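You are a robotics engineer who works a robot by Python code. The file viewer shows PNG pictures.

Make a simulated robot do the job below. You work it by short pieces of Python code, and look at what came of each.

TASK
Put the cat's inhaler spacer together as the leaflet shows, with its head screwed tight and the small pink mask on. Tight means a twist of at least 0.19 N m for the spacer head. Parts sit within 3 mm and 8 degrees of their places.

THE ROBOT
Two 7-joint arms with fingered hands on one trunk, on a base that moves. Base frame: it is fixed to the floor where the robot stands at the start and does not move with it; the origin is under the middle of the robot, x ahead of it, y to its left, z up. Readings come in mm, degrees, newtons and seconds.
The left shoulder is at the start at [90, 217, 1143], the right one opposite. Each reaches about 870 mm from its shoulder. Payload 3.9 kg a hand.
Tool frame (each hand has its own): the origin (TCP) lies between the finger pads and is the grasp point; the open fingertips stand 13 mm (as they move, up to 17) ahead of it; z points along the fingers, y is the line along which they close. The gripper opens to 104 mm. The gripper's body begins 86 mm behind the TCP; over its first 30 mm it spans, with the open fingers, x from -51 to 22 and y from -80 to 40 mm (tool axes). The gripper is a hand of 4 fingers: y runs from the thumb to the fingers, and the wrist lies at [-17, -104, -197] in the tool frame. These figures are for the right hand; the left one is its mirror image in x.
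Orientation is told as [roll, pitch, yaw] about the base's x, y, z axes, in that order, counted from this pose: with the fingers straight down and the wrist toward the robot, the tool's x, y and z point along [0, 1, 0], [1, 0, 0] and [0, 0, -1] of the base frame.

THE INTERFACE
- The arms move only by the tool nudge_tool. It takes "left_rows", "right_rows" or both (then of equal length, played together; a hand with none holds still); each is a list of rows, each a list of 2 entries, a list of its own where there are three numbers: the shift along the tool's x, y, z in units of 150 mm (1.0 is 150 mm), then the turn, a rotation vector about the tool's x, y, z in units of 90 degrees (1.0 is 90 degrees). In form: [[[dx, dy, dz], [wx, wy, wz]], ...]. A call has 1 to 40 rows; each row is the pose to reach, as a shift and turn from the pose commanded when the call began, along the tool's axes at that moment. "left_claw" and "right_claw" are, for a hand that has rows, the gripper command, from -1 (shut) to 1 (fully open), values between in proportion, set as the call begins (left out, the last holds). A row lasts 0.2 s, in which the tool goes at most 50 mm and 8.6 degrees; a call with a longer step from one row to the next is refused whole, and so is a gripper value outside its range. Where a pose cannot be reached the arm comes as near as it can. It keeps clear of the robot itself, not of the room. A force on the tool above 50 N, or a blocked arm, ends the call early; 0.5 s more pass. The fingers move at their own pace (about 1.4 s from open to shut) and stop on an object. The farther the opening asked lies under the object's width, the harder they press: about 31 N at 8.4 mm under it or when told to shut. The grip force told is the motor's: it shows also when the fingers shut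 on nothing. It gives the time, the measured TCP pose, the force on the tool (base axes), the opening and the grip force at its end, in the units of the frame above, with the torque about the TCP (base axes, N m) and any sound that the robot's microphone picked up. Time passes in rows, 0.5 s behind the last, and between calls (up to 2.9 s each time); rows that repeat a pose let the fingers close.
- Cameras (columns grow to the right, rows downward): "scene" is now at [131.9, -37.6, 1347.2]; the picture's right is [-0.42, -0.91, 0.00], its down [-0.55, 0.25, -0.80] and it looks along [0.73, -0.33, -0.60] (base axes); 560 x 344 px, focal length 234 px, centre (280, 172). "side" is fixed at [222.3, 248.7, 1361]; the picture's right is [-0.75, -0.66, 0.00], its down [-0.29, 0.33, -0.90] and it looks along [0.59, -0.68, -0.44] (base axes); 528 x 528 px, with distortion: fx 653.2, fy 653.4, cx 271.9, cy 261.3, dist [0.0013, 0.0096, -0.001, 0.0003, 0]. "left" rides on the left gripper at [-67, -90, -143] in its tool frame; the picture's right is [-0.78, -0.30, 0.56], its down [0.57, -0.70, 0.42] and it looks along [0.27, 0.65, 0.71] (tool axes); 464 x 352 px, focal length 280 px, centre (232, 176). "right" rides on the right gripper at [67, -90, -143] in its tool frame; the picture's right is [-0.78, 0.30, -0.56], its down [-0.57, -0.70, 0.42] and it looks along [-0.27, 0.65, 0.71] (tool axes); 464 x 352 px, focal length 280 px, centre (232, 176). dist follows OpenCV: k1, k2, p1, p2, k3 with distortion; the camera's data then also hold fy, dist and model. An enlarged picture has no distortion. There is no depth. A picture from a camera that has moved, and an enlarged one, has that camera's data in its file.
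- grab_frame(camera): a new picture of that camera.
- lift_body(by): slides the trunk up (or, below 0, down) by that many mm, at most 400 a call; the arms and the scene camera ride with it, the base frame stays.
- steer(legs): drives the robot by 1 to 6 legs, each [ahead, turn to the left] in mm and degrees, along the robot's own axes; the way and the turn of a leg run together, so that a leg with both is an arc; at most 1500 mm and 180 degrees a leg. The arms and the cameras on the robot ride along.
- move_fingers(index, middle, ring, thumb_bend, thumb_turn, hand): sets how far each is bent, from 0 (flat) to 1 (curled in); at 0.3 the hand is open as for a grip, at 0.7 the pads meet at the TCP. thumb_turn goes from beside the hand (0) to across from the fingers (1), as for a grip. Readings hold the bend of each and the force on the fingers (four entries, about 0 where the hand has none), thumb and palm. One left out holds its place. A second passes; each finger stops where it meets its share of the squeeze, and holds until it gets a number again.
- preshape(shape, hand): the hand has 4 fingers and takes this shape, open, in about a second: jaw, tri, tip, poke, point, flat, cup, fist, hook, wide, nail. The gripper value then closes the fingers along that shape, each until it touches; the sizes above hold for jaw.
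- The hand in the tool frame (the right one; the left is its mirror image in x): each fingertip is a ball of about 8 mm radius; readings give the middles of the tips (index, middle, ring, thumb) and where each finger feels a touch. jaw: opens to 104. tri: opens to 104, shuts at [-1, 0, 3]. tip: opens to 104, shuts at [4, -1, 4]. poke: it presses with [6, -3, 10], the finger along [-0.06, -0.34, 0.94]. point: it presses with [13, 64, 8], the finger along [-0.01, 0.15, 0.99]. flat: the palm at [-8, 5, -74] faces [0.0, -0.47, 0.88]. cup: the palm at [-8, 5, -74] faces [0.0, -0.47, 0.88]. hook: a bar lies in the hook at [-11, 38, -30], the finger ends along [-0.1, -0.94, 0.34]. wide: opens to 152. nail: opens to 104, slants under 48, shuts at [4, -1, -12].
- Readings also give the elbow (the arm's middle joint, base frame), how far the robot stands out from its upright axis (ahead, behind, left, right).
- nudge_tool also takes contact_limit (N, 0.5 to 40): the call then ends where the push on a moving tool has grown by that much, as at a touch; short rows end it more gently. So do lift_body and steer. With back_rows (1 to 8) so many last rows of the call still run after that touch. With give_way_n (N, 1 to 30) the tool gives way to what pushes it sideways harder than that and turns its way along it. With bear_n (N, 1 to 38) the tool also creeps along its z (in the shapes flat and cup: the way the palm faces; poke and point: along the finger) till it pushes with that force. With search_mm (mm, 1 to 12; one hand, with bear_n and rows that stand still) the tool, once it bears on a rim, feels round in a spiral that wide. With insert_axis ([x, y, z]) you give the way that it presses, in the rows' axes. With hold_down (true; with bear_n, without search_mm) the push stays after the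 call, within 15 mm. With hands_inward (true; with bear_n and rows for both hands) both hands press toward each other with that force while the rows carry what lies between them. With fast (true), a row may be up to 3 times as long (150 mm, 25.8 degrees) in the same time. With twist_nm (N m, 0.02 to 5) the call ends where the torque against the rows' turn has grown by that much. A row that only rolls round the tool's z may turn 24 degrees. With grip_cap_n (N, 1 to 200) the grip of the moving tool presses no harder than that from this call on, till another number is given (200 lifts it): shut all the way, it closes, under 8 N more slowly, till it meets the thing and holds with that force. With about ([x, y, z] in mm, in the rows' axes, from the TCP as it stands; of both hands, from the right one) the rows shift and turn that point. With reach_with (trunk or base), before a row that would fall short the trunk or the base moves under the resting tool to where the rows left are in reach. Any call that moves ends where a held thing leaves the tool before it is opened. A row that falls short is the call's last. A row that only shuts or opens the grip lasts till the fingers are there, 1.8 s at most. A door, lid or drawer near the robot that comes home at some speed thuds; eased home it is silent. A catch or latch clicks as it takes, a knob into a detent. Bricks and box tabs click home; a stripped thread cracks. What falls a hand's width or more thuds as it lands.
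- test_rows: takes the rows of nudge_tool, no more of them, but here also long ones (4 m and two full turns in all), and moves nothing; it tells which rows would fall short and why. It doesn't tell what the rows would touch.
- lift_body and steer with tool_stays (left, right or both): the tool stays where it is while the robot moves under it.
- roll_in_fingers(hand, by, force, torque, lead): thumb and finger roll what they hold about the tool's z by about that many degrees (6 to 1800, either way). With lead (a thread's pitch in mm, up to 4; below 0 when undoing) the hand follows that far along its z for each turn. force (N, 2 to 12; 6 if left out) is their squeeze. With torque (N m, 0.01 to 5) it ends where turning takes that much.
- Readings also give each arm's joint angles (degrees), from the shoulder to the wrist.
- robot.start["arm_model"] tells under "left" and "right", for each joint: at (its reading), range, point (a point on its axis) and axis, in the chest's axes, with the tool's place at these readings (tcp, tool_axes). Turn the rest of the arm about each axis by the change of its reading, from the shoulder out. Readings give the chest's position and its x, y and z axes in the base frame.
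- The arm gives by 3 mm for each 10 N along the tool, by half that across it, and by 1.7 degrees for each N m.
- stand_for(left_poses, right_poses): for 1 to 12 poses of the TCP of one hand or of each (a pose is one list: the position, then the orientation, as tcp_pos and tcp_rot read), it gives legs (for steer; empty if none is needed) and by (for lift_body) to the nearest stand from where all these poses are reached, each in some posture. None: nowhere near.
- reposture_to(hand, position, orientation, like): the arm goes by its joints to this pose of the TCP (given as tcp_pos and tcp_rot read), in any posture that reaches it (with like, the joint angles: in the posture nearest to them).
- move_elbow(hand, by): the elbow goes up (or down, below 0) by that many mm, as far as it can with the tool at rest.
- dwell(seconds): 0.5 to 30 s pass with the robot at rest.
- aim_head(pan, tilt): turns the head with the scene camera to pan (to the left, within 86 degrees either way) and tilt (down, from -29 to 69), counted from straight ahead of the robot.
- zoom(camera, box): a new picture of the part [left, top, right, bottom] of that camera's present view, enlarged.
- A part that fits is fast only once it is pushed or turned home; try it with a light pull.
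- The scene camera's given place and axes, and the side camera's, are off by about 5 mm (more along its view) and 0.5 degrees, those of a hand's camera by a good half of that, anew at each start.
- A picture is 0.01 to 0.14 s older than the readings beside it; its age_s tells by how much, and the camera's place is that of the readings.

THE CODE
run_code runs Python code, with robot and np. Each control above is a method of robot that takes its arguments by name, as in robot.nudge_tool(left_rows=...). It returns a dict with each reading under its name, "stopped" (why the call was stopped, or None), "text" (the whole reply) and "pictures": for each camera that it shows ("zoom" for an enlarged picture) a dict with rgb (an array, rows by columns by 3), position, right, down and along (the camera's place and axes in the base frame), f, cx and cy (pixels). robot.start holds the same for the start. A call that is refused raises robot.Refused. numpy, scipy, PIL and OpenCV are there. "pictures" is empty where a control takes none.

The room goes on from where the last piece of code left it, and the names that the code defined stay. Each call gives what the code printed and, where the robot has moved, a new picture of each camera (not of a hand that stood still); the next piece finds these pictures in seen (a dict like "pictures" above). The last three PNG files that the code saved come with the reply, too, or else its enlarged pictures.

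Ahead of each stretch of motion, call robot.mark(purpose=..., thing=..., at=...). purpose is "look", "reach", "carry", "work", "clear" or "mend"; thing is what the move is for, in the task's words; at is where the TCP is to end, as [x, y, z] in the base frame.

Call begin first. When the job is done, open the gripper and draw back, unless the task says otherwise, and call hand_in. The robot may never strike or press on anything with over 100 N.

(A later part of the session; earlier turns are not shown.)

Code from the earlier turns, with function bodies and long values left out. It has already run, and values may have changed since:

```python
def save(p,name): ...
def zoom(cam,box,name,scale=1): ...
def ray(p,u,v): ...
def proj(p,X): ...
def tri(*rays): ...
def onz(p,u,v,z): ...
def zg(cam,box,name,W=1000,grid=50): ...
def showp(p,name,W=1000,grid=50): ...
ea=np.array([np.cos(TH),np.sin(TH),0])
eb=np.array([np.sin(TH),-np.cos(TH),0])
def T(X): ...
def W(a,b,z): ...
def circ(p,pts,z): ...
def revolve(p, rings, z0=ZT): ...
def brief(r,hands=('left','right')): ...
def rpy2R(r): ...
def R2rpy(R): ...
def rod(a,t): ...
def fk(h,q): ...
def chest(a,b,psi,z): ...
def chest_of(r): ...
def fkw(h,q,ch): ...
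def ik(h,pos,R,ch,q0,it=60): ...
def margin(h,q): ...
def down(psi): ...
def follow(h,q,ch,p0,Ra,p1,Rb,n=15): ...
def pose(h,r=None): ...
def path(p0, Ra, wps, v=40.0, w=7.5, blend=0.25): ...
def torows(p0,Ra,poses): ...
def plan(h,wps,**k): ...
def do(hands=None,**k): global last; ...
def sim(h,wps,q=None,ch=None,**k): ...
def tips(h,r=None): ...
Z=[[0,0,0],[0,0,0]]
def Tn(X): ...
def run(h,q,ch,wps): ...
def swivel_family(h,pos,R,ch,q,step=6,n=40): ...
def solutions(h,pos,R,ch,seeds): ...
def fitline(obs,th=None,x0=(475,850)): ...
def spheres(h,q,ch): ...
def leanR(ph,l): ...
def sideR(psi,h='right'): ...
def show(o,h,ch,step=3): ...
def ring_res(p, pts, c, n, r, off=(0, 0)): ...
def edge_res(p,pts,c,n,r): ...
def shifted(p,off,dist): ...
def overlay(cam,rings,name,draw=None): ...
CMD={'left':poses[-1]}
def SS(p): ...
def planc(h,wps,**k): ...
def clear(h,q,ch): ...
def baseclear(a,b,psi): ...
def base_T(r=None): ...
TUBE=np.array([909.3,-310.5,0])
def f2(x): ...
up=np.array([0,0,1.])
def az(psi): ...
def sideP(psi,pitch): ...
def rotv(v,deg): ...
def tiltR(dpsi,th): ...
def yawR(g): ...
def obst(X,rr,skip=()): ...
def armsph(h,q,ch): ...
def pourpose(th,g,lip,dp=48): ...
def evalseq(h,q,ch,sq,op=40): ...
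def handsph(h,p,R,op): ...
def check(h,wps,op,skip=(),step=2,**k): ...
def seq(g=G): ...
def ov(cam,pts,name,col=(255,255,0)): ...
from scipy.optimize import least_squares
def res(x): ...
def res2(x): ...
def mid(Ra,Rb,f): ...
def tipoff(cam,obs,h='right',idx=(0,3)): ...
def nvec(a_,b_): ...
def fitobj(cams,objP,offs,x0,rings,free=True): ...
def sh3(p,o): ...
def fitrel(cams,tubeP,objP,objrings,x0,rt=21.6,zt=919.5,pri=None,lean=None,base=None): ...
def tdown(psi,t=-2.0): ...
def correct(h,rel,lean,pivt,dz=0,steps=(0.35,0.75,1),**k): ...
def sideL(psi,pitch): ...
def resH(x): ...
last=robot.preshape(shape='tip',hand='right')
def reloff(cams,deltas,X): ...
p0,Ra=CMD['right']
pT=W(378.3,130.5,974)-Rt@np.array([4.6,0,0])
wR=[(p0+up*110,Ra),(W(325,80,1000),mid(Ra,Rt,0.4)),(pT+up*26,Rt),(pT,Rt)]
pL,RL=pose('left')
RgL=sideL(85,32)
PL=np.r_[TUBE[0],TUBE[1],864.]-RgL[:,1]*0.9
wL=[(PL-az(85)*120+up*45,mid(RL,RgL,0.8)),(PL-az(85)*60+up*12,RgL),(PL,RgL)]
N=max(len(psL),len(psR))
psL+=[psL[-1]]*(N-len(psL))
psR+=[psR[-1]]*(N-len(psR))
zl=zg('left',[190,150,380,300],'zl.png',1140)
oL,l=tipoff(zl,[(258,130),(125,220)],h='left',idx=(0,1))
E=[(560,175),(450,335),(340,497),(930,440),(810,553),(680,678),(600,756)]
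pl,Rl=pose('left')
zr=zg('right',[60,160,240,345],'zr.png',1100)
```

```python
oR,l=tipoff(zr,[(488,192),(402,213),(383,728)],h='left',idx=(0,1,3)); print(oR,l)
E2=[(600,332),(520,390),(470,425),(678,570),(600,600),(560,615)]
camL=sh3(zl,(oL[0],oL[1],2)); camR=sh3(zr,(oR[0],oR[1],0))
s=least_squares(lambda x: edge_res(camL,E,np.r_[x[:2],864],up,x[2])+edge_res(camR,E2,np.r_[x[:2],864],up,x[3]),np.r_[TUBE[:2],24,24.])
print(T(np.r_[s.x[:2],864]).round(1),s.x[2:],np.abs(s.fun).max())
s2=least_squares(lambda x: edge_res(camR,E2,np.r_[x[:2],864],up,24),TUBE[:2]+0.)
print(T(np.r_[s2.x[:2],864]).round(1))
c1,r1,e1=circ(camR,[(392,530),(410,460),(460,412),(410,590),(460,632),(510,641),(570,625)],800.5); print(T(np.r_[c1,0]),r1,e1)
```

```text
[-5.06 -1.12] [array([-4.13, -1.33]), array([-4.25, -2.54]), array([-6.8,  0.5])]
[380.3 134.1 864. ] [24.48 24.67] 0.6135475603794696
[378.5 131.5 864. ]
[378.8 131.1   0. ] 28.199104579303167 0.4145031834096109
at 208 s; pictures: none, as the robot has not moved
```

```python
p0,Ra=CMD['left']
tg=W(377.5,128.5,864); d=tg-pl
robot.mark(purpose='reach',thing='tube (to steady it)',at=[float(v) for v in tg])
rows,end=planc('left',[(p0+d,Ra)],v=14,w=5)
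do(left_rows=rows,left_claw=2*64/104-1); CMD['left']=end
zr=zg('right',[60,160,240,345],'zr.png',1100)
print([proj(zr,t).round() for t in tips('left')])
```

```text
t 210.0 stopped None robot [365.0, -49.7, -31.1] T [ -20.9 -318. ] psi 53.8 chest z 1181.0
left tcp [905.8, -307.5, 864.0] T [378.52 128.53 864.  ] rot [-58.0, 0.0, 27.8] F [-0.6, -0.4, 0.6] M [-0.02, 0.03, -0.03] w 64.7 g 0.1 ff [0.1, 0.0, 0.0, 0.1, 0.0, 0.0]
   q [7.4, 13.4, -42.3, 99.0, -43.4, -62.2, 138.6] elbow T [ 274.1  -376.16  899.6 ]
  >> left joints allow a turn about the tool's z of: [240.0, -40.0]
[array([644., 265.]), array([566., 283.]), array([245., 469.]), array([576., 679.])]
at 210 s; pictures: scene, left, side, zr.png
```

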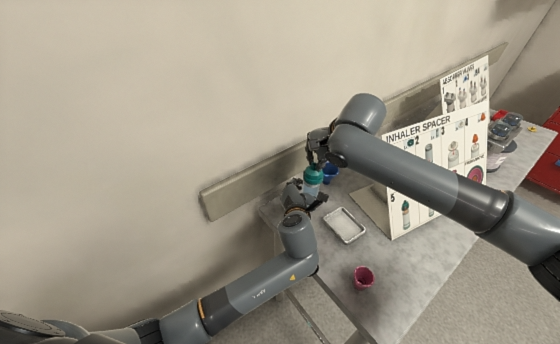

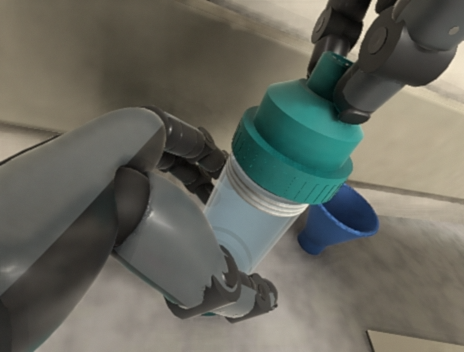

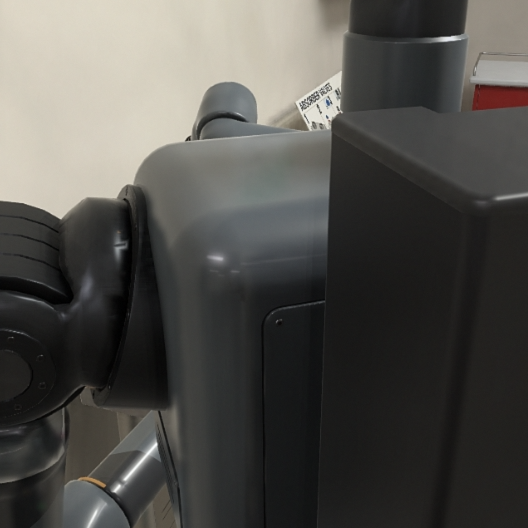

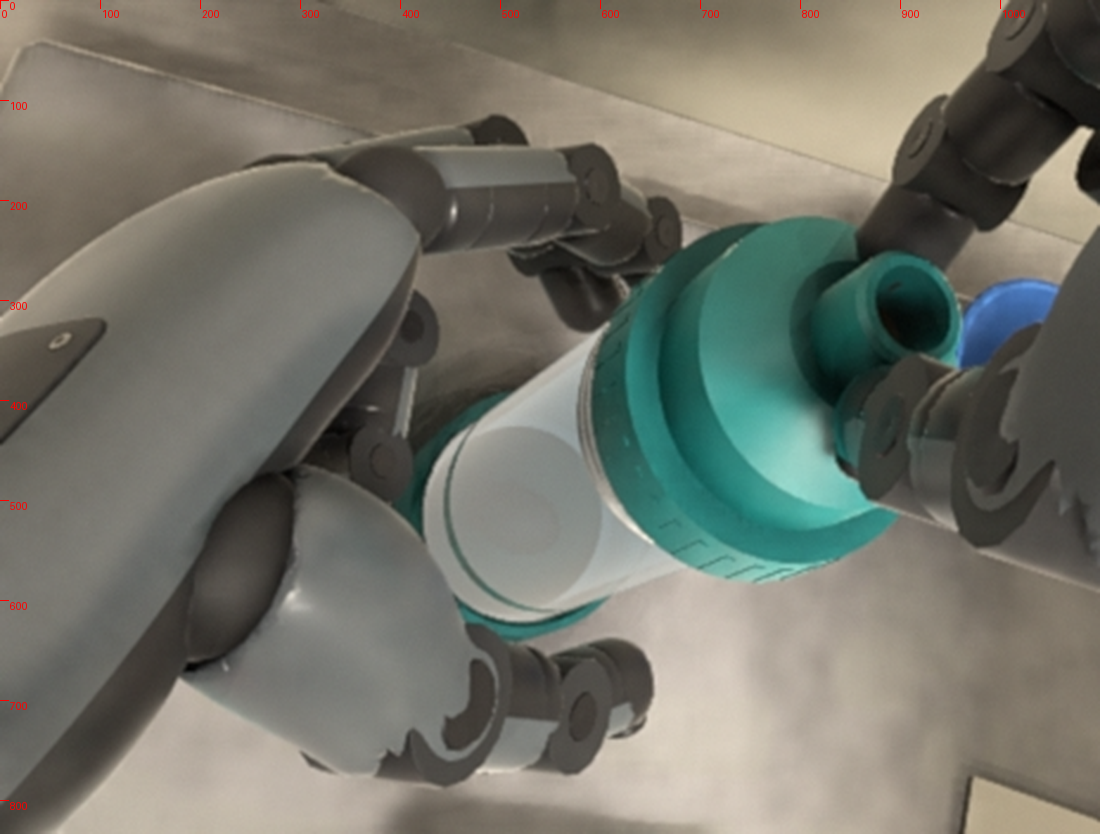

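```python
tp=tips('left'); print([T(t).round(1) for t in tp]); print(T(zr['position']))
oR,l=tipoff(zr,[(587,295),(613,677)],h='left',idx=(1,3)); print(oR,l)
camR=sh3(zr,(oR[0],oR[1],0))
s2=least_squares(lambda x: edge_res(camR,E2,np.r_[x[:2],864],up,24),TUBE[:2]+0.); cT=np.r_[s2.x,864]; print(T(cT))
for i in (0,1,3): print(i,np.linalg.norm((tp[i]-cT)[:2]).round(1))
zl=zg('left',[150,110,340,330],'zl.png',1100); print([proj(zl,t).round() for t in tp])
```

```text
[array([418.8, 133.8, 869.7]), array([417.6, 122.7, 852.4]), array([366. ,  68.2, 867.2]), array([338. , 134.2, 862. ])]
[ 313.48   42.25 1116.4 ]
[-5.85 -1.14] [array([-4.67, -2.62]), array([-7.03,  0.34])]
[378.59 130.68 864.  ]
0 40.3
1 39.8
3 40.8
[array([478., 263.]), array([397., 322.]), array([107., 494.]), array([575., 690.])]
at 210 s; pictures: zl.png
```

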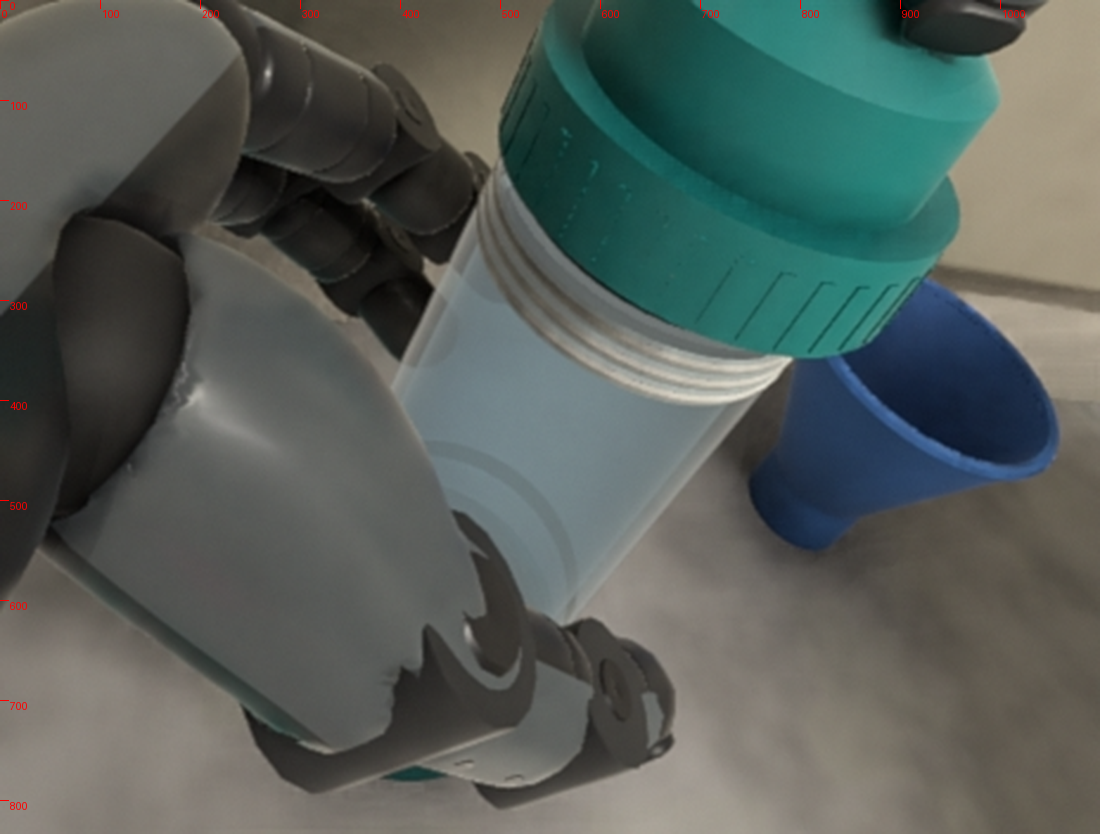

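```python
do(left_rows=[Z]*3,left_claw=-1,grip_cap_n=20)
print(last['left_fingertips'],last.get('left_touch'), last['right_gripper_force'])
zl=zg('left',[200,40,390,240],'zl.png',1200)
zB=zg('right',[130,185,270,305],'zB.png',1200)
zS=zg('scene',[296,158,332,194],'zS.png',1200)
```

```text
t 211.9 stopped None robot [365.0, -49.7, -31.1] T [ -20.9 -318. ] psi 53.8 chest z 1181.1
left tcp [905.9, -307.2, 863.9] T [378.73 128.29 863.9 ] rot [-57.9, 0.0, 27.7] F [0.7, -0.7, 0.1] M [0.04, 0.03, -0.03] w 37.3 g 20.2 ff [9.8, 10.2, 0.0, 0.0, 19.2, 0.1]
   q [7.4, 13.4, -42.3, 99.0, -43.4, -62.2, 138.5] elbow T [ 274.1  -376.16  899.6 ]
  >> left joints allow a turn about the tool's z of: [240.0, -40.0]
[[-9.1, 24.8, 3.7], [10.7, 26.3, 3.8], [30.3, -7.4, -59.3], [0.2, -32.3, 3.0]] [[-8.0, 19.8, 2.9], [10.0, 20.4, 5.4], None, [0.7, -26.0, 2.2]] 10.7
at 212 s; pictures: scene, left, side, zl.png, zB.png, zS.png
```

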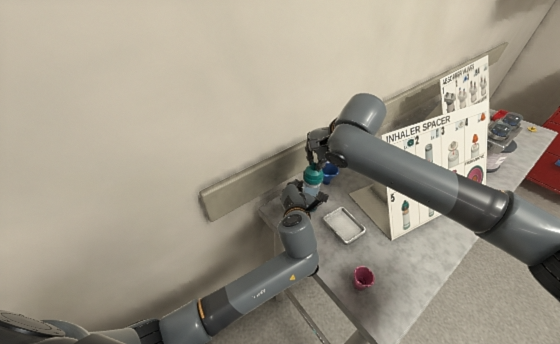

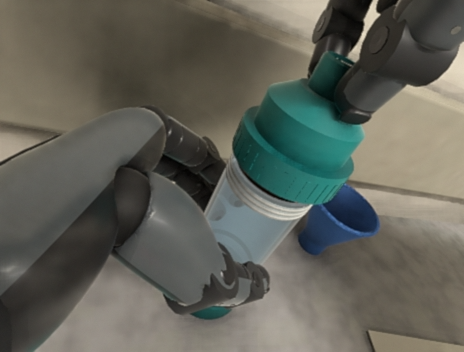

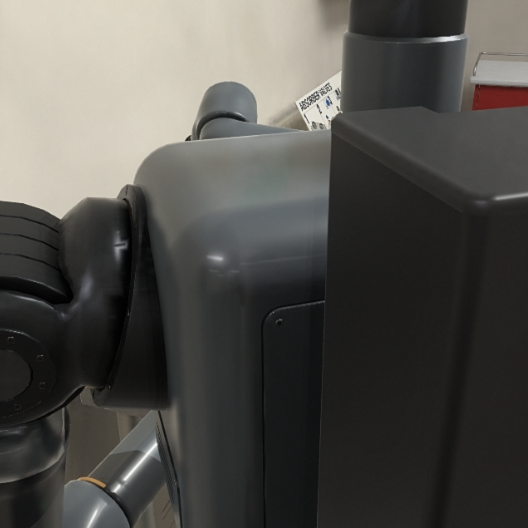

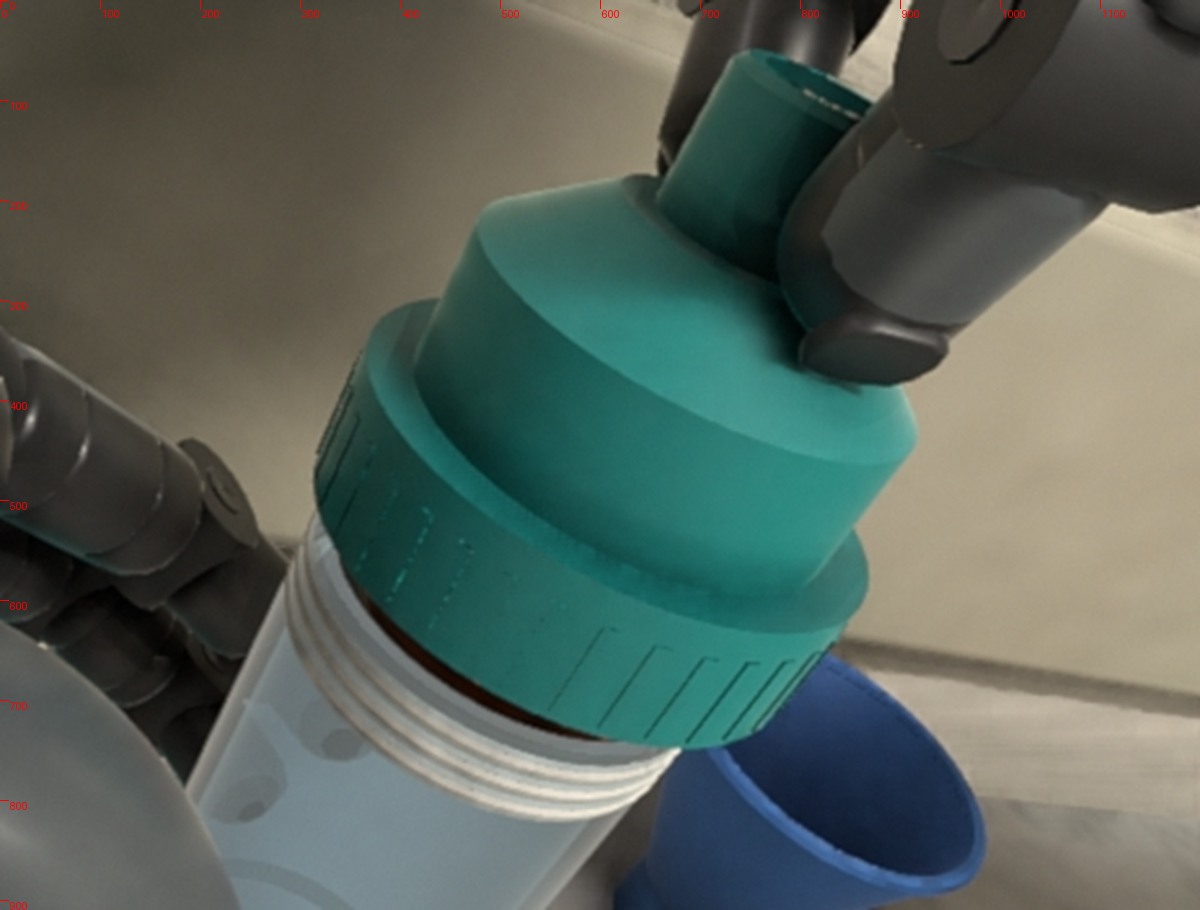

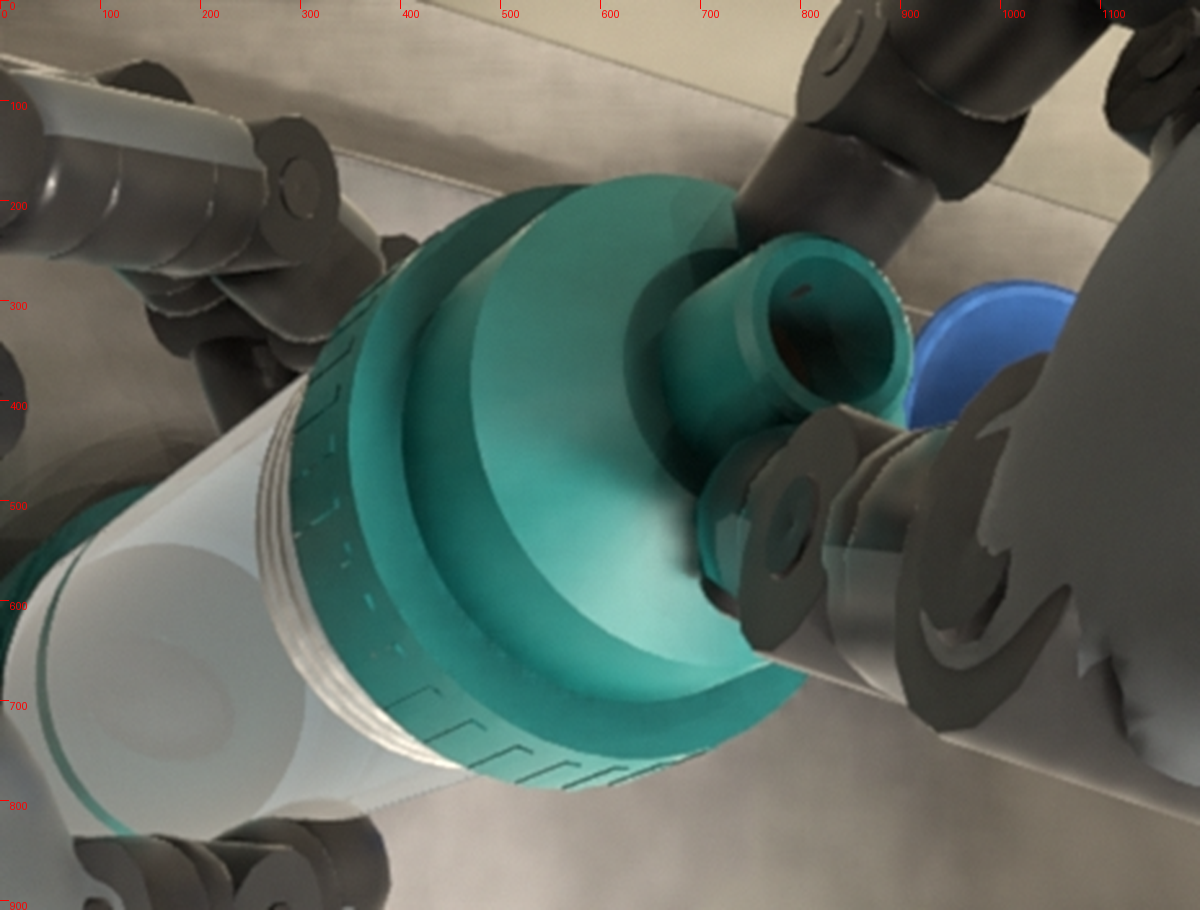

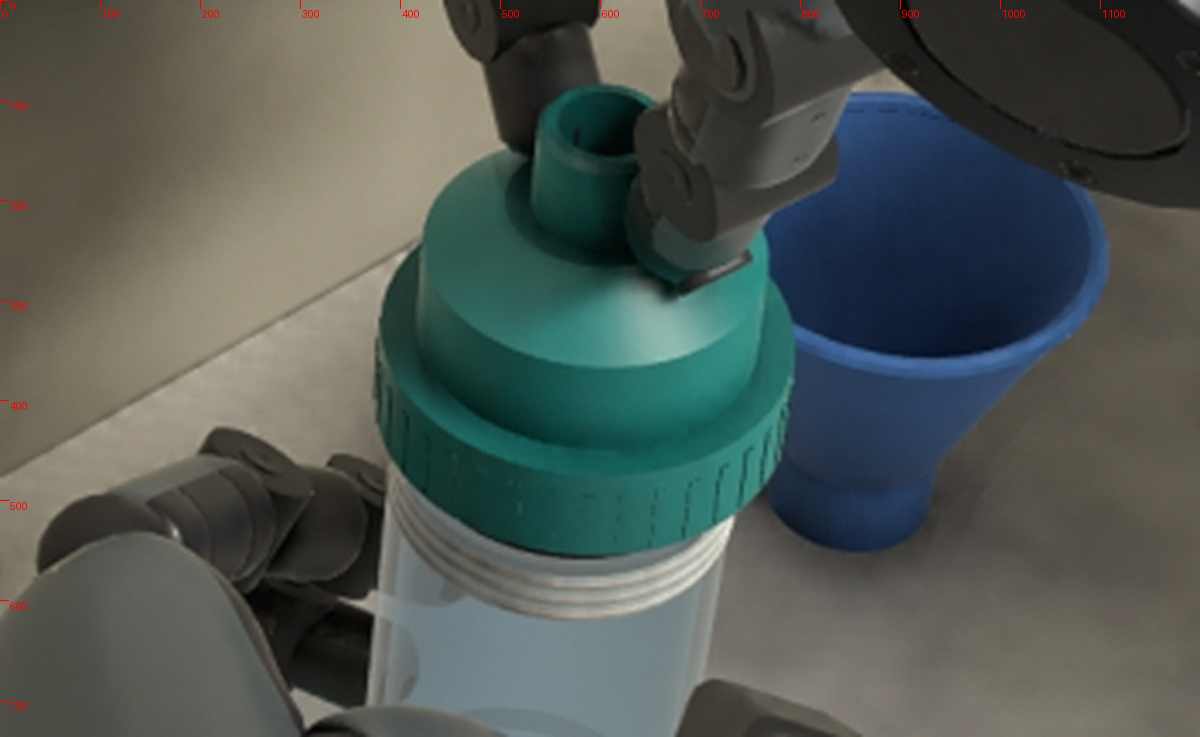

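```python
HR={'hole':(49.7,6.39),'spb':(35.5,8.89),'flat':(35.4,12.38),'sh':(27.5,22.97),'bb':(13.3,23.1),'st':(13.25,27.95),'sb':(0,28.1)}
def fit2(cams,TE,TH,TR,HP,z0=6,thr=None,rings=HR,verbose=True):
    nc=len(cams); ct=W(377,131,919.5)
    def res(x):
        nt=nvec(x[5],x[6]); cs=ct+x[0]*ea+x[1]*eb+x[2]*up; n=nvec(x[3],x[4]); r=[]
        for i,c in enumerate(cams):
            c=sh3(c,x[10+3*i:13+3*i])
            if TE[i]: r+=edge_res(c,TE[i],ct,nt,x[9])
            if TH[i]: r+=ring_res(c,TH[i],ct+nt*x[7],nt,x[8])
            if TR[i]: r+=ring_res(c,TR[i],ct,nt,21.6)
            for k,pts in HP[i].items(): r+=ring_res(c,pts,cs+n*rings[k][0],n,rings[k][1])
        pri=[(x[7]+10)*0.05,(x[8]-24.2)*0.3,(x[9]-23.9)*0.5] if thr is None else [(x[7]-thr[0])*5,(x[8]-thr[1])*5,(x[9]-thr[2])*5]
        return np.r_[r,x[10:]*0.02,pri]
    X0=np.r_[0.1,0.1,z0,.001,.001,.001,.001,-10,24.2,23.9,np.full(3*nc,0.1)]
    s=least_squares(res,X0,x_scale=np.r_[1,1,1,.02,.02,.02,.02,1,1,1,np.ones(3*nc)],jac='3-point'); x=s.x
    sd=np.sqrt(np.diag(np.linalg.pinv(s.jac.T@s.jac)*np.mean(s.fun**2)))
    print('rel',x[:3].round(2),'+-',sd[:3].round(2),'obj lean',np.degrees(x[3:5]).round(1),'tube lean',np.degrees(x[5:7]).round(1),'+-',np.degrees(sd[3:7]).round(1),'thr',x[7:10].round(2),'offs',x[10:].round(1),'rms',np.sqrt(np.mean(s.fun**2)).round(2),np.abs(s.fun).max().round(2))
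    nt=nvec(x[5],x[6]); cs=ct+x[0]*ea+x[1]*eb+x[2]*up; n=nvec(x[3],x[4])
    rg=[(ct,nt,21.6),(ct+nt*x[7],nt,x[8])]+[(cs+n*h_,n,r_) for h_,r_ in rings.values()]
    return x,rg,[sh3(c,x[10+3*i:13+3*i]) for i,c in enumerate(cams)]
TE=[[(283,600),(240,680),(190,775),(650,790),(590,855),(545,905)],[(290,385),(200,450),(100,522),(455,778),(380,808)],[(384,480),(375,600),(367,690),(730,535),(715,610),(706,675)]]
TH=[[(287,620),(320,695),(400,765),(490,808),(570,822),(630,806)],[(256,520),(268,610),(310,690),(380,745),(450,769)],[(395,510),(440,572),(510,610),(580,619),(660,602),(715,560)]]
TR=[[(365,603),(420,662),(500,712),(590,740)],[],[]]
HPl={'sb':[(315,490),(335,545),(390,615),(470,680),(560,725),(650,746),(710,747)],'st':[(367,360),(400,435),(480,510),(580,575),(690,620),(790,633),(850,615),(869,575),(420,301)],'bb':[(414,375),(450,445),(540,520),(650,575),(750,596),(810,580)],'sh':[(479,225),(520,297),(620,372),(740,435),(850,465),(905,455)]}
HPr={'sb':[(290,490),(302,580),(345,665),(420,740),(500,782),(570,790)],'st':[(349,440),(365,540),(420,645),(510,725),(620,759),(720,745),(790,695)],'bb':[(402,430),(420,530),(480,625),(570,688),(650,701)],'sh':[(471,380),(490,280),(560,202),(650,174),(720,187),(490,490),(550,590),(640,655),(720,668)],'hole':[(768,310),(785,268),(820,256),(870,280),(894,335),(875,382),(840,392),(790,365)]}
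HPs={'sb':[(385,450),(440,510),(520,547),(600,556),(690,540),(760,490)],'st':[(380,330),(410,400),(490,455),(590,474),(690,460),(770,410),(795,340)],'bb':[(418,340),(470,412),(590,447),(700,425),(755,370)],'sh':[(423,250),(470,325),(590,367),(700,348),(760,295)],'hole':[(558,122),(600,93),(600,155)]}
x,rg,cc=fit2([zl,zB,zS],TE,TH,TR,[HPl,HPr,HPs])
overlay(cc[0],rg,'zl.png'); overlay(cc[1],rg,'zB.png')
```

```text
rel [0.27 1.58 5.24] +- [0.36 0.36 0.69] obj lean [3.1 0.8] tube lean [-0.3 -0.1] +- [0.3 0.3 0.8 0.8] thr [-10.14  23.78  23.57] offs [-2.1 -1.   6.8 -1.9 -2.8 -0.9 -0.6  1.   8.3] rms 0.36 1.24
at 212 s; pictures: zl.png, zB.png
```

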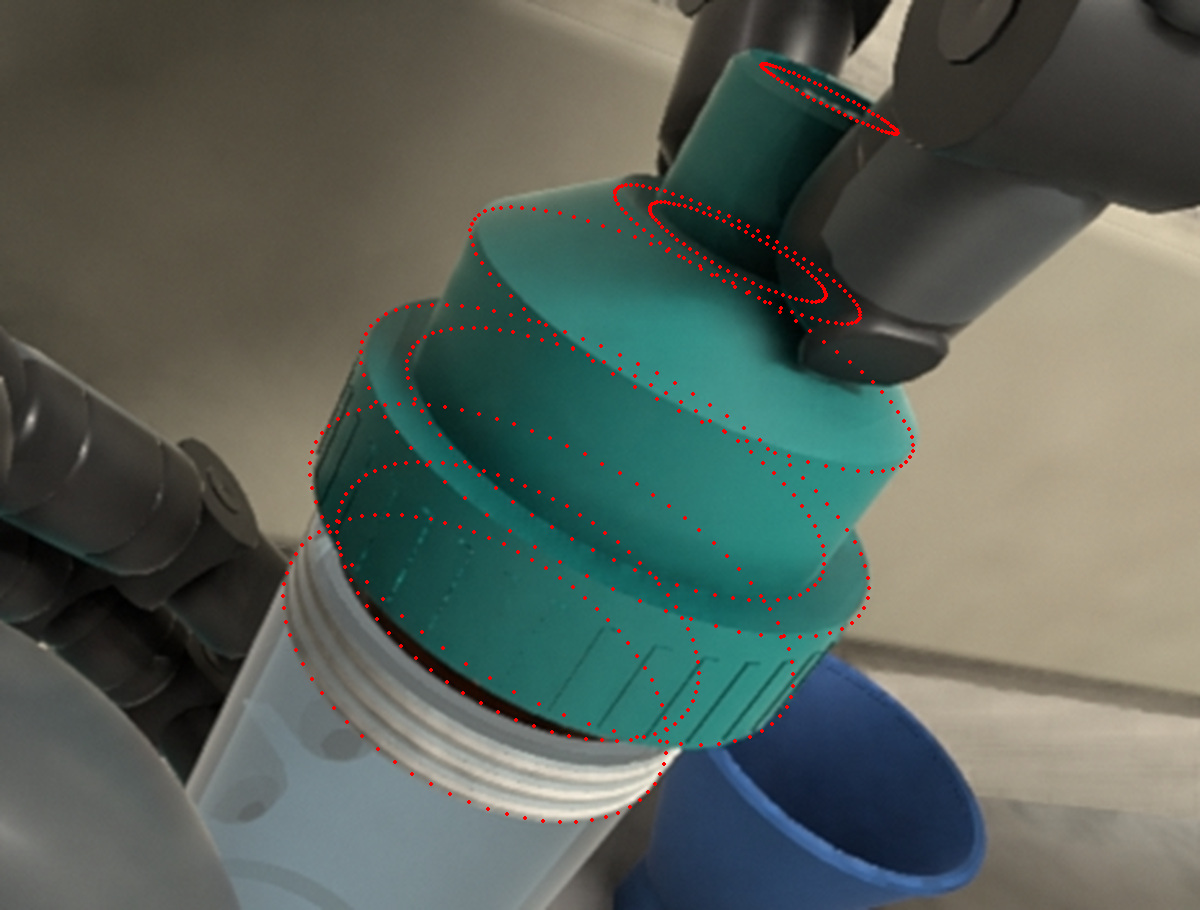

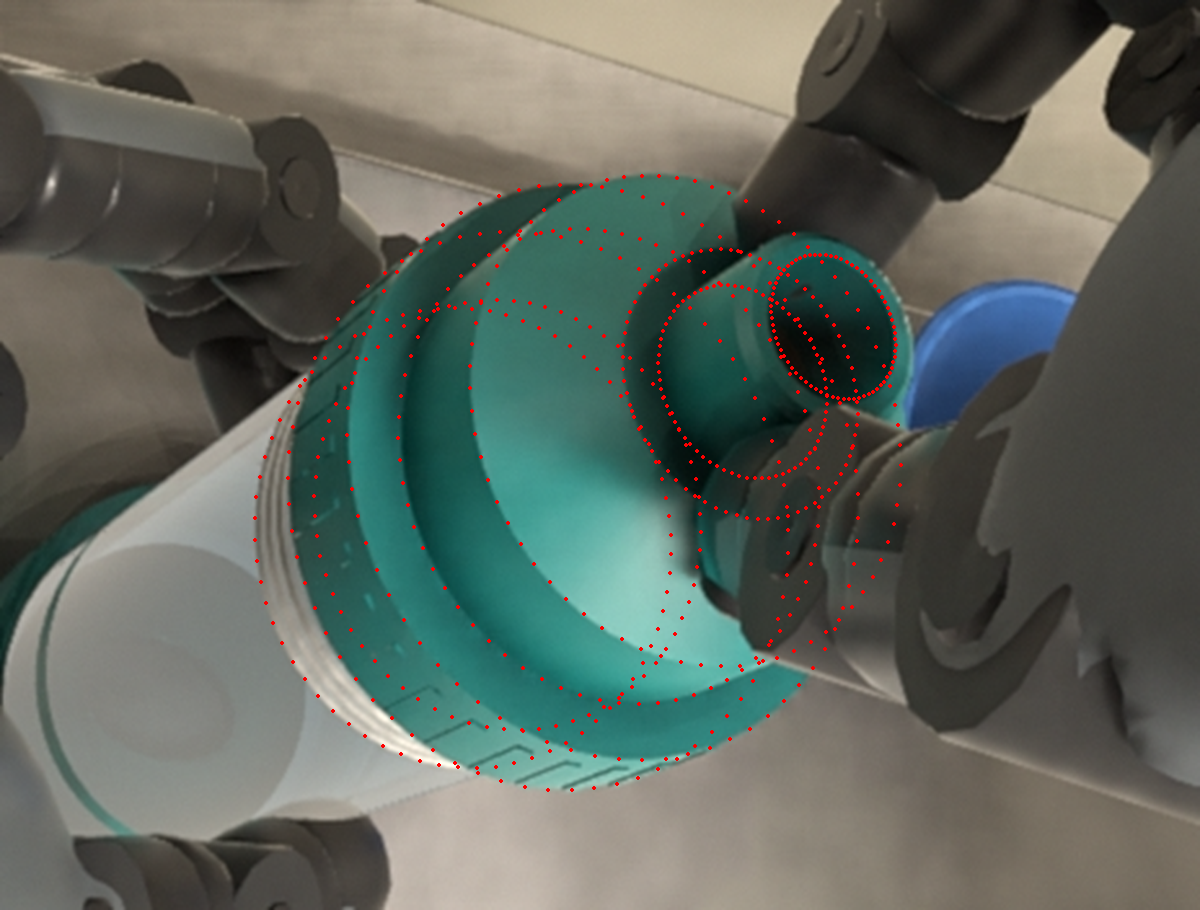

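```python
cams=[zl,zB,zS]; HPs_=[HPl,HPr,HPs]; ks=['hole','sh','bb','st','sb']; ct2=W(377,131,919.5)
def res3(x):
    nt=nvec(x[5],x[6]); cs=ct2+x[0]*ea+x[1]*eb+x[2]*up; n=nvec(x[3],x[4]); r=[]
    rings={'hole':(x[19],x[20]),'sh':(x[21],x[22]),'bb':(x[23],x[22]),'st':(x[23],x[24]),'sb':(0,x[24])}
    for i,c in enumerate(cams):
        c=sh3(c,x[10+3*i:13+3*i])
        r+=edge_res(c,TE[i],ct2,nt,x[9])+ring_res(c,TH[i],ct2+nt*x[7],nt,x[8])
        if TR[i]: r+=ring_res(c,TR[i],ct2,nt,21.6)
        for k,pts in HPs_[i].items(): r+=ring_res(c,pts,cs+n*rings[k][0],n,rings[k][1])
    return np.r_[r,x[10:19]*0.02,(x[7]+10)*0.05,(x[9]-23.9)*0.5]
s=least_squares(res3,np.r_[x,50,6.4,28,23,13.5,28],x_scale=np.r_[1,1,1,.02,.02,.02,.02,1,1,1,np.ones(15)],jac='3-point'); y=s.x
sd=np.sqrt(np.diag(np.linalg.pinv(s.jac.T@s.jac)*np.mean(s.fun**2)))
print(y[:3].round(2),sd[:3].round(2),np.degrees(y[3:7]).round(1),np.degrees(sd[3:7]).round(1),y[7:10].round(2),y[10:19].round(1),y[19:].round(2),np.sqrt(np.mean(s.fun**2)))
HR2={'hole':(y[19],y[20]),'sh':(y[21],y[22]),'bb':(y[23],y[22]),'st':(y[23],y[24]),'sb':(0,y[24])}; THR=y[7:10].copy()
```

```text
[0.08 1.68 4.95] [0.21 0.2  0.46] [ 2.  -0.9  0.1  0.4] [0.2 0.2 0.4 0.5] [-10.31  23.57  23.51] [-2.3 -1.2  5.5 -2.1 -2.4  0.5 -0.2  0.9 10.6] [51.5   6.03 29.53 22.58 14.86 27.52] 0.1988429855102939
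at 212 s; pictures: none, as the robot has not moved
```

```python
robot.mark(purpose='carry',thing='green spacer head',at=[float(v) for v in CMD['right'][0]-up*8])
p0,Ra=CMD['right']; piv=p0+Ra@np.array([4.6,0,47.]); n=nvec(*np.radians([2.3,-0.6]))
axr=np.cross(n,up); ang=np.degrees(np.arcsin(np.linalg.norm(axr))); axr/=np.linalg.norm(axr)
ps=[]
for f,dz in ((0.5,0.3),(1,1),(1,2.5),(1,4),(1,5.5),(1,7),(1,8.5),(1,10),(1,11.5),(1,13)):
    Rf=rotv(axr,ang*f); ps.append((piv-(0.1*ea+1.5*eb)*f-up*dz+Rf@(p0-piv),Rf@Ra))
do(right_rows=torows(p0,Ra,ps),contact_limit=2.5); CMD['right']=ps[-1] if not last['stopped'] else (pose('right')[0],ps[-1][1])
print(last['right_fingertips'],last.get('right_touch'),last['left_wrist_force'])
zl=zg('left',[200,40,390,240],'zl.png',1200)
zB=zg('right',[130,185,270,305],'zB.png',1200)
zS=zg('scene',[296,158,332,194],'zS.png',1200)
```

```text
t 214.8 stopped stopped in row 10 (right hand): the force on the tool changed by as much as was asked; the commanded pose now lies on the row's line, as far along as the tool got robot [365.0, -49.7, -31.1] T [ -20.9 -318. ] psi 53.8 chest z 1181.0
right tcp [902.3, -315.4, 962.4] T [372.24 134.47 962.4 ] rot [1.2, -1.8, 2.9] F [0.7, -0.7, 0.5] M [0.02, -0.03, -0.02] w 11.8 g 7.1 ff [6.4, 0.0, 0.0, 0.0, 5.5, 0.0]
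   q [61.4, 37.1, -59.9, 103.3, 47.3, -66.3, 42.8] elbow T [ -82.04  143.78 1098.  ]
  >> right joints allow a turn about the tool's z of: [140.0, -110.0]
  >> stopped in row 10 (right hand): the force on the tool changed by as much as was asked; the commanded pose now lies on the row's line, as far along as the tool got
[[7.6, 11.1, 3.2], [-11.4, -1.6, -57.2], [-30.4, -4.1, -65.2], [0.7, -12.0, 2.1]] [[8.7, 9.0, 6.1], None, None, [2.8, -9.9, 1.8]] [-1.3, 0.1, 1.0]
at 215 s; pictures: scene, right, side, zl.png, zB.png, zS.png
```

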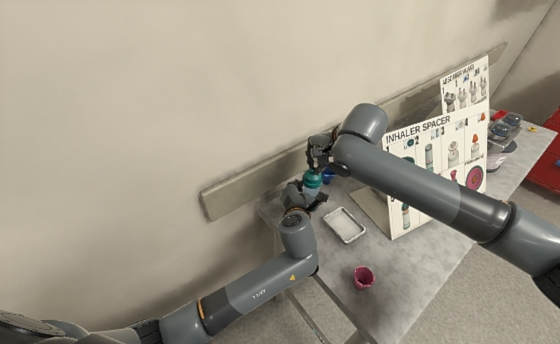

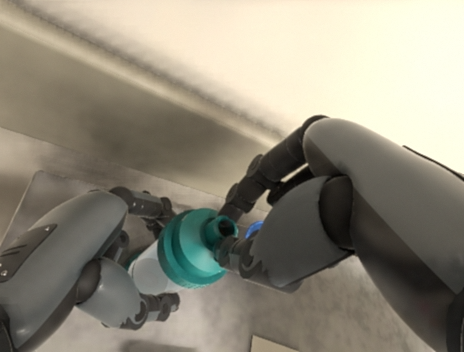

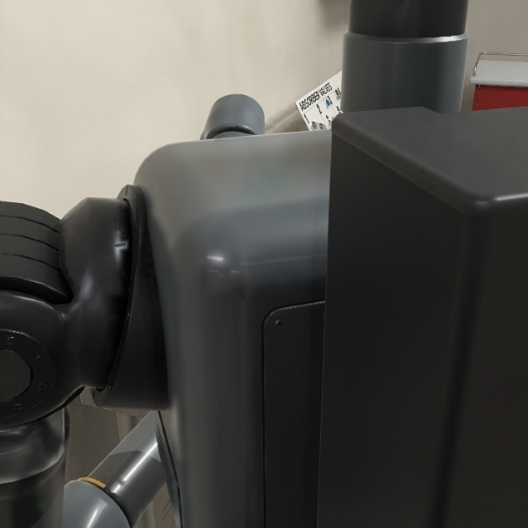

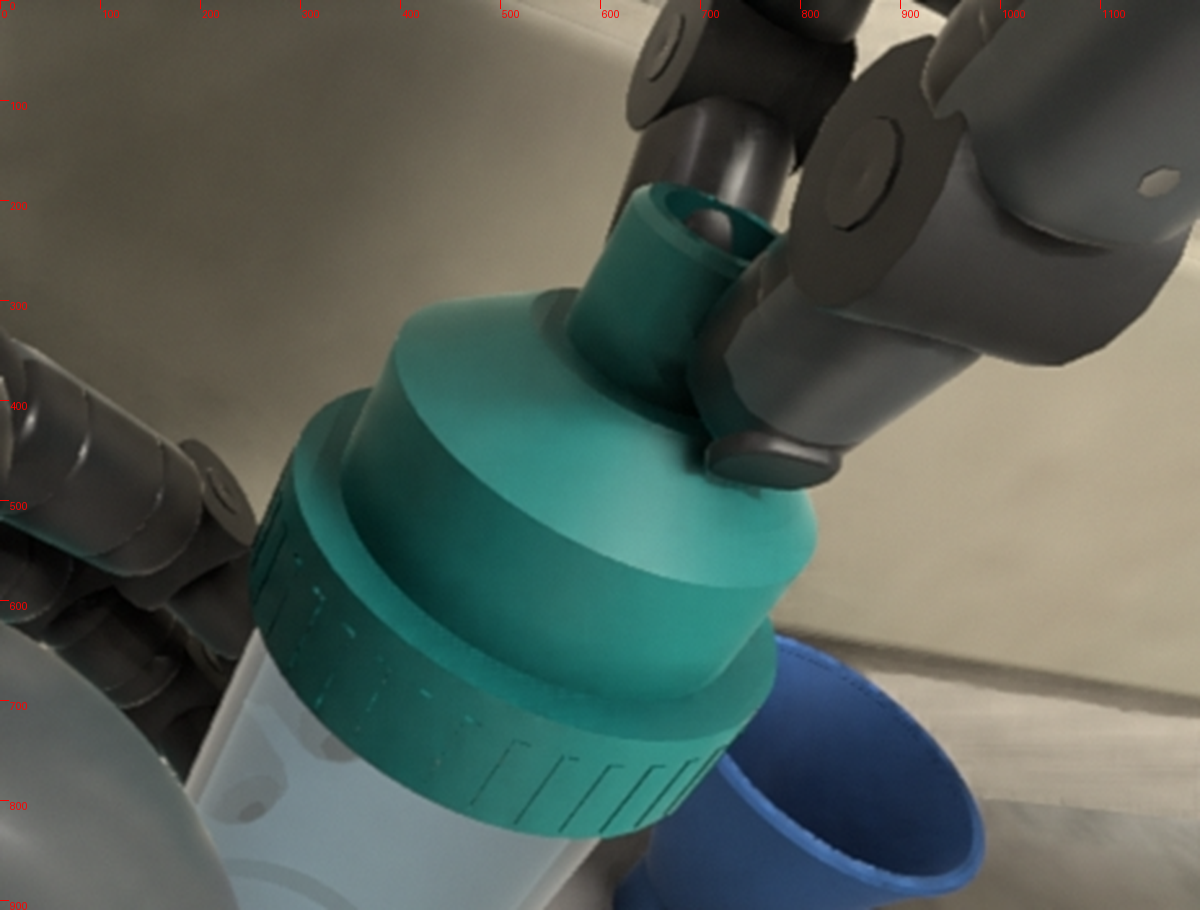

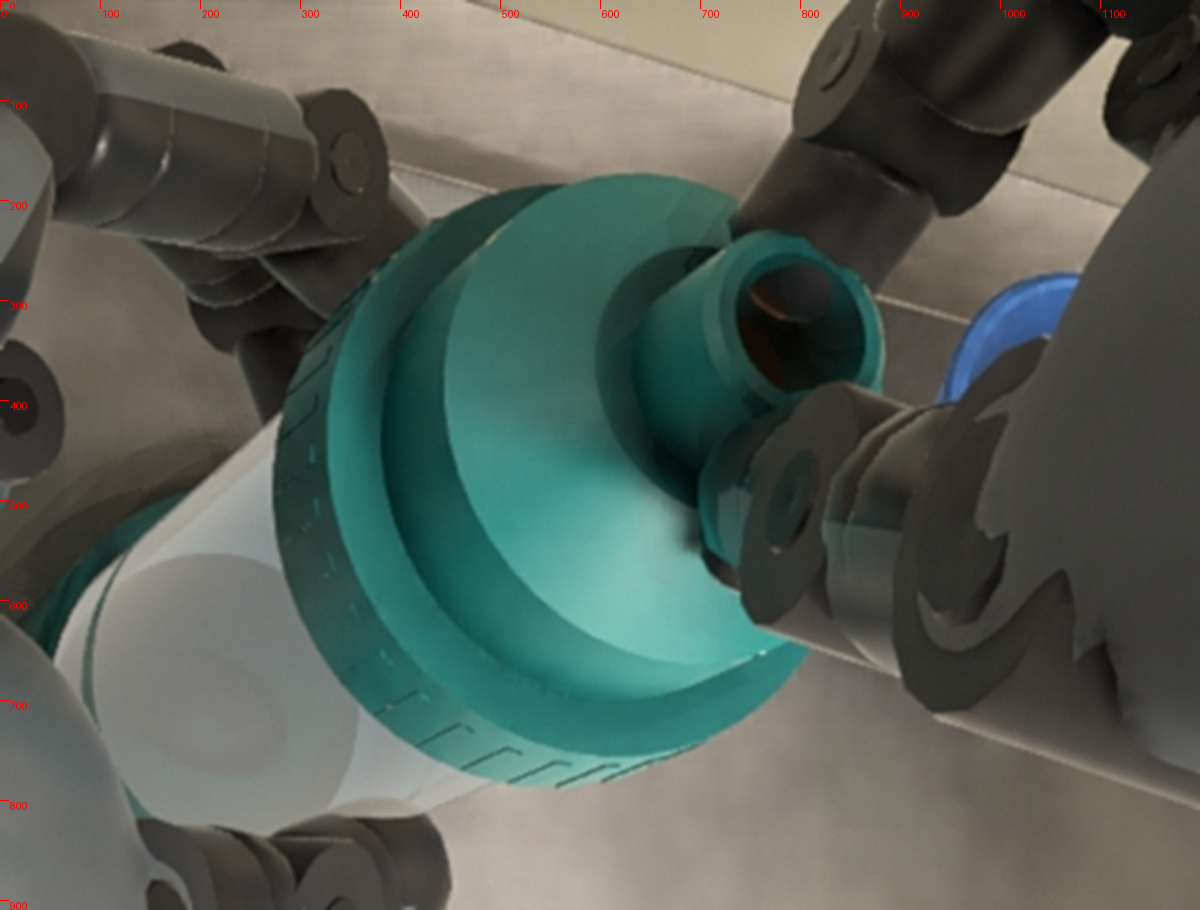

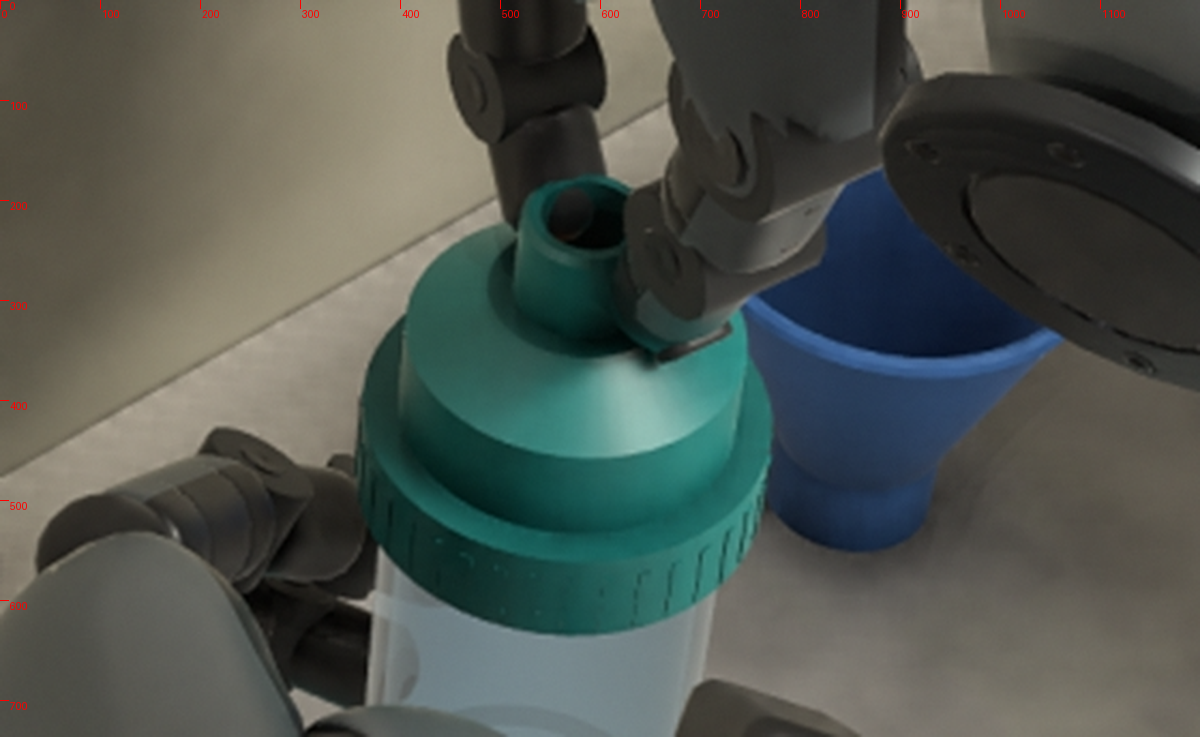

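```python
def fit3(cams,offs,HP,nt=None,z0=-8):
    # cameras with known offsets (tube fixed), only the head moves; small shifts per camera from the tube edges
    def res(x):
        cs=ct2+x[0]*ea+x[1]*eb+x[2]*up; n=nvec(x[3],x[4]); r=[]
        for i,c in enumerate(cams):
            c=sh3(c,offs[i]+x[5+3*i:8+3*i])
            for k,pts in HP[i].items(): r+=ring_res(c,pts,cs+n*HR2[k][0],n,HR2[k][1])
        return np.r_[r,x[5:]*np.repeat(wts,3)]
    wts=[2 if c is not zB else 0.1 for c in cams]
    s=least_squares(res,np.r_[.1,.1,z0,.001,.001,np.full(3*len(cams),0.01)],x_scale=np.r_[1,1,1,.02,.02,np.ones(3*len(cams))],jac='3-point'); x=s.x
    print('rel',x[:3].round(2),'lean',np.degrees(x[3:5]).round(1),x[5:].round(1),'rms',np.sqrt(np.mean(s.fun**2)).round(2)); return x
OFF=[y[10:13].copy(),y[13:16].copy(),y[16:19].copy()]
HPl={'sb':[(251,585),(270,650),(330,728),(410,790),(500,828),(580,839),(650,825)],'st':[(295,465),(320,545),(400,632),(500,700),(600,735),(680,741),(750,718),(777,665),(350,393)],'bb':[(343,480),(375,555),(460,635),(570,688),(660,699),(715,680)],'sh':[(395,355),(430,430),(520,510),(630,568),(740,588),(805,565),(816,530)]}
HPr={'sb':[(273,480),(287,580),(335,670),(410,740),(490,778),(560,787)],'st':[(328,440),(347,545),(405,650),(495,725),(600,756),(700,745),(790,680)],'bb':[(381,430),(400,530),(460,625),(550,686),(630,699)],'sh':[(444,380),(462,285),(535,203),(630,173),(700,183),(467,495),(530,590),(620,652),(700,665)],'hole':[(737,315),(750,272),(790,253),(840,280),(865,335),(845,380),(760,368)]}
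HPs={'sb':[(368,520),(420,588),(500,627),(580,635),(670,618),(740,565)],'st':[(360,420),(390,485),(470,542),(570,561),(670,547),(745,497),(772,425)],'bb':[(400,430),(450,497),(570,533),(680,510),(735,455)],'sh':[(406,330),(450,412),(570,458),(680,440),(740,385)],'hole':[(542,215),(585,186),(590,249)]}
x=fit3([zl,zB,zS],OFF,[HPl,HPr,HPs])
p,R=pose('right'); print(R2rpy(R), T(p))
```

```text
rel [-0.63 -1.4  -6.92] lean [-0.5 -2.1] [-0.1  0.1 -0.   1.6  0.7 -0.5  0.  -0.2  0. ] rms 0.19
[ 1.2 -1.8  2.9] [372.24 134.47 962.4 ]
at 215 s; pictures: none, as the robot has not moved
```

```python
robot.mark(purpose='work',thing='green spacer head (screw on)',at=[float(v) for v in CMD['right'][0]-up*5])
p0,Ra=CMD['right']
n=nvec(*np.radians([-1.0,-0.5])); axr=np.cross(n,up); ang=np.degrees(np.arcsin(np.linalg.norm(axr))); axr/=np.linalg.norm(axr)
ps=[(p0+(1.0*ea+3.0*eb)*f,rotv(axr,ang*f)@Ra) for f in (0.5,1,1,1,1)]
do(right_rows=torows(p0,Ra,ps),bear_n=3); CMD['right']=(pose('right')[0],ps[-1][1])
print(last['right_fingertips'],last.get('right_touch'),last['left_wrist_force'])
zl=zg('left',[200,40,390,240],'zl.png',1200)
zB=zg('right',[130,185,270,305],'zB.png',1200)
zS=zg('scene',[296,158,332,194],'zS.png',1200)
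```

```text
t 216.4 stopped None robot [365.0, -49.7, -31.1] T [ -20.9 -318. ] psi 53.8 chest z 1181.0
right tcp [905.2, -318.1, 961.8] T [373.88 138.08 961.8 ] rot [1.5, -0.6, 2.8] F [0.0, 0.4, 2.5] M [0.05, -0.04, -0.01] w 12.2 g 9.9 ff [5.9, 0.0, 0.0, 0.1, 5.7, 0.0]
   q [62.1, 36.5, -59.7, 101.7, 49.2, -66.8, 41.9] elbow T [ -77.85  144.12 1100.9 ]
  >> right joints allow a turn about the tool's z of: [140.0, -100.0]
[[7.6, 11.1, 3.2], [-10.8, -1.2, -57.0], [-29.7, -4.6, -63.0], [-0.1, -12.4, 2.4]] [[9.7, 9.7, 9.0], None, None, [2.9, -10.0, 3.6]] [0.6, -0.9, 0.1]
at 216 s; pictures: scene, side, zl.png, zB.png, zS.png
```

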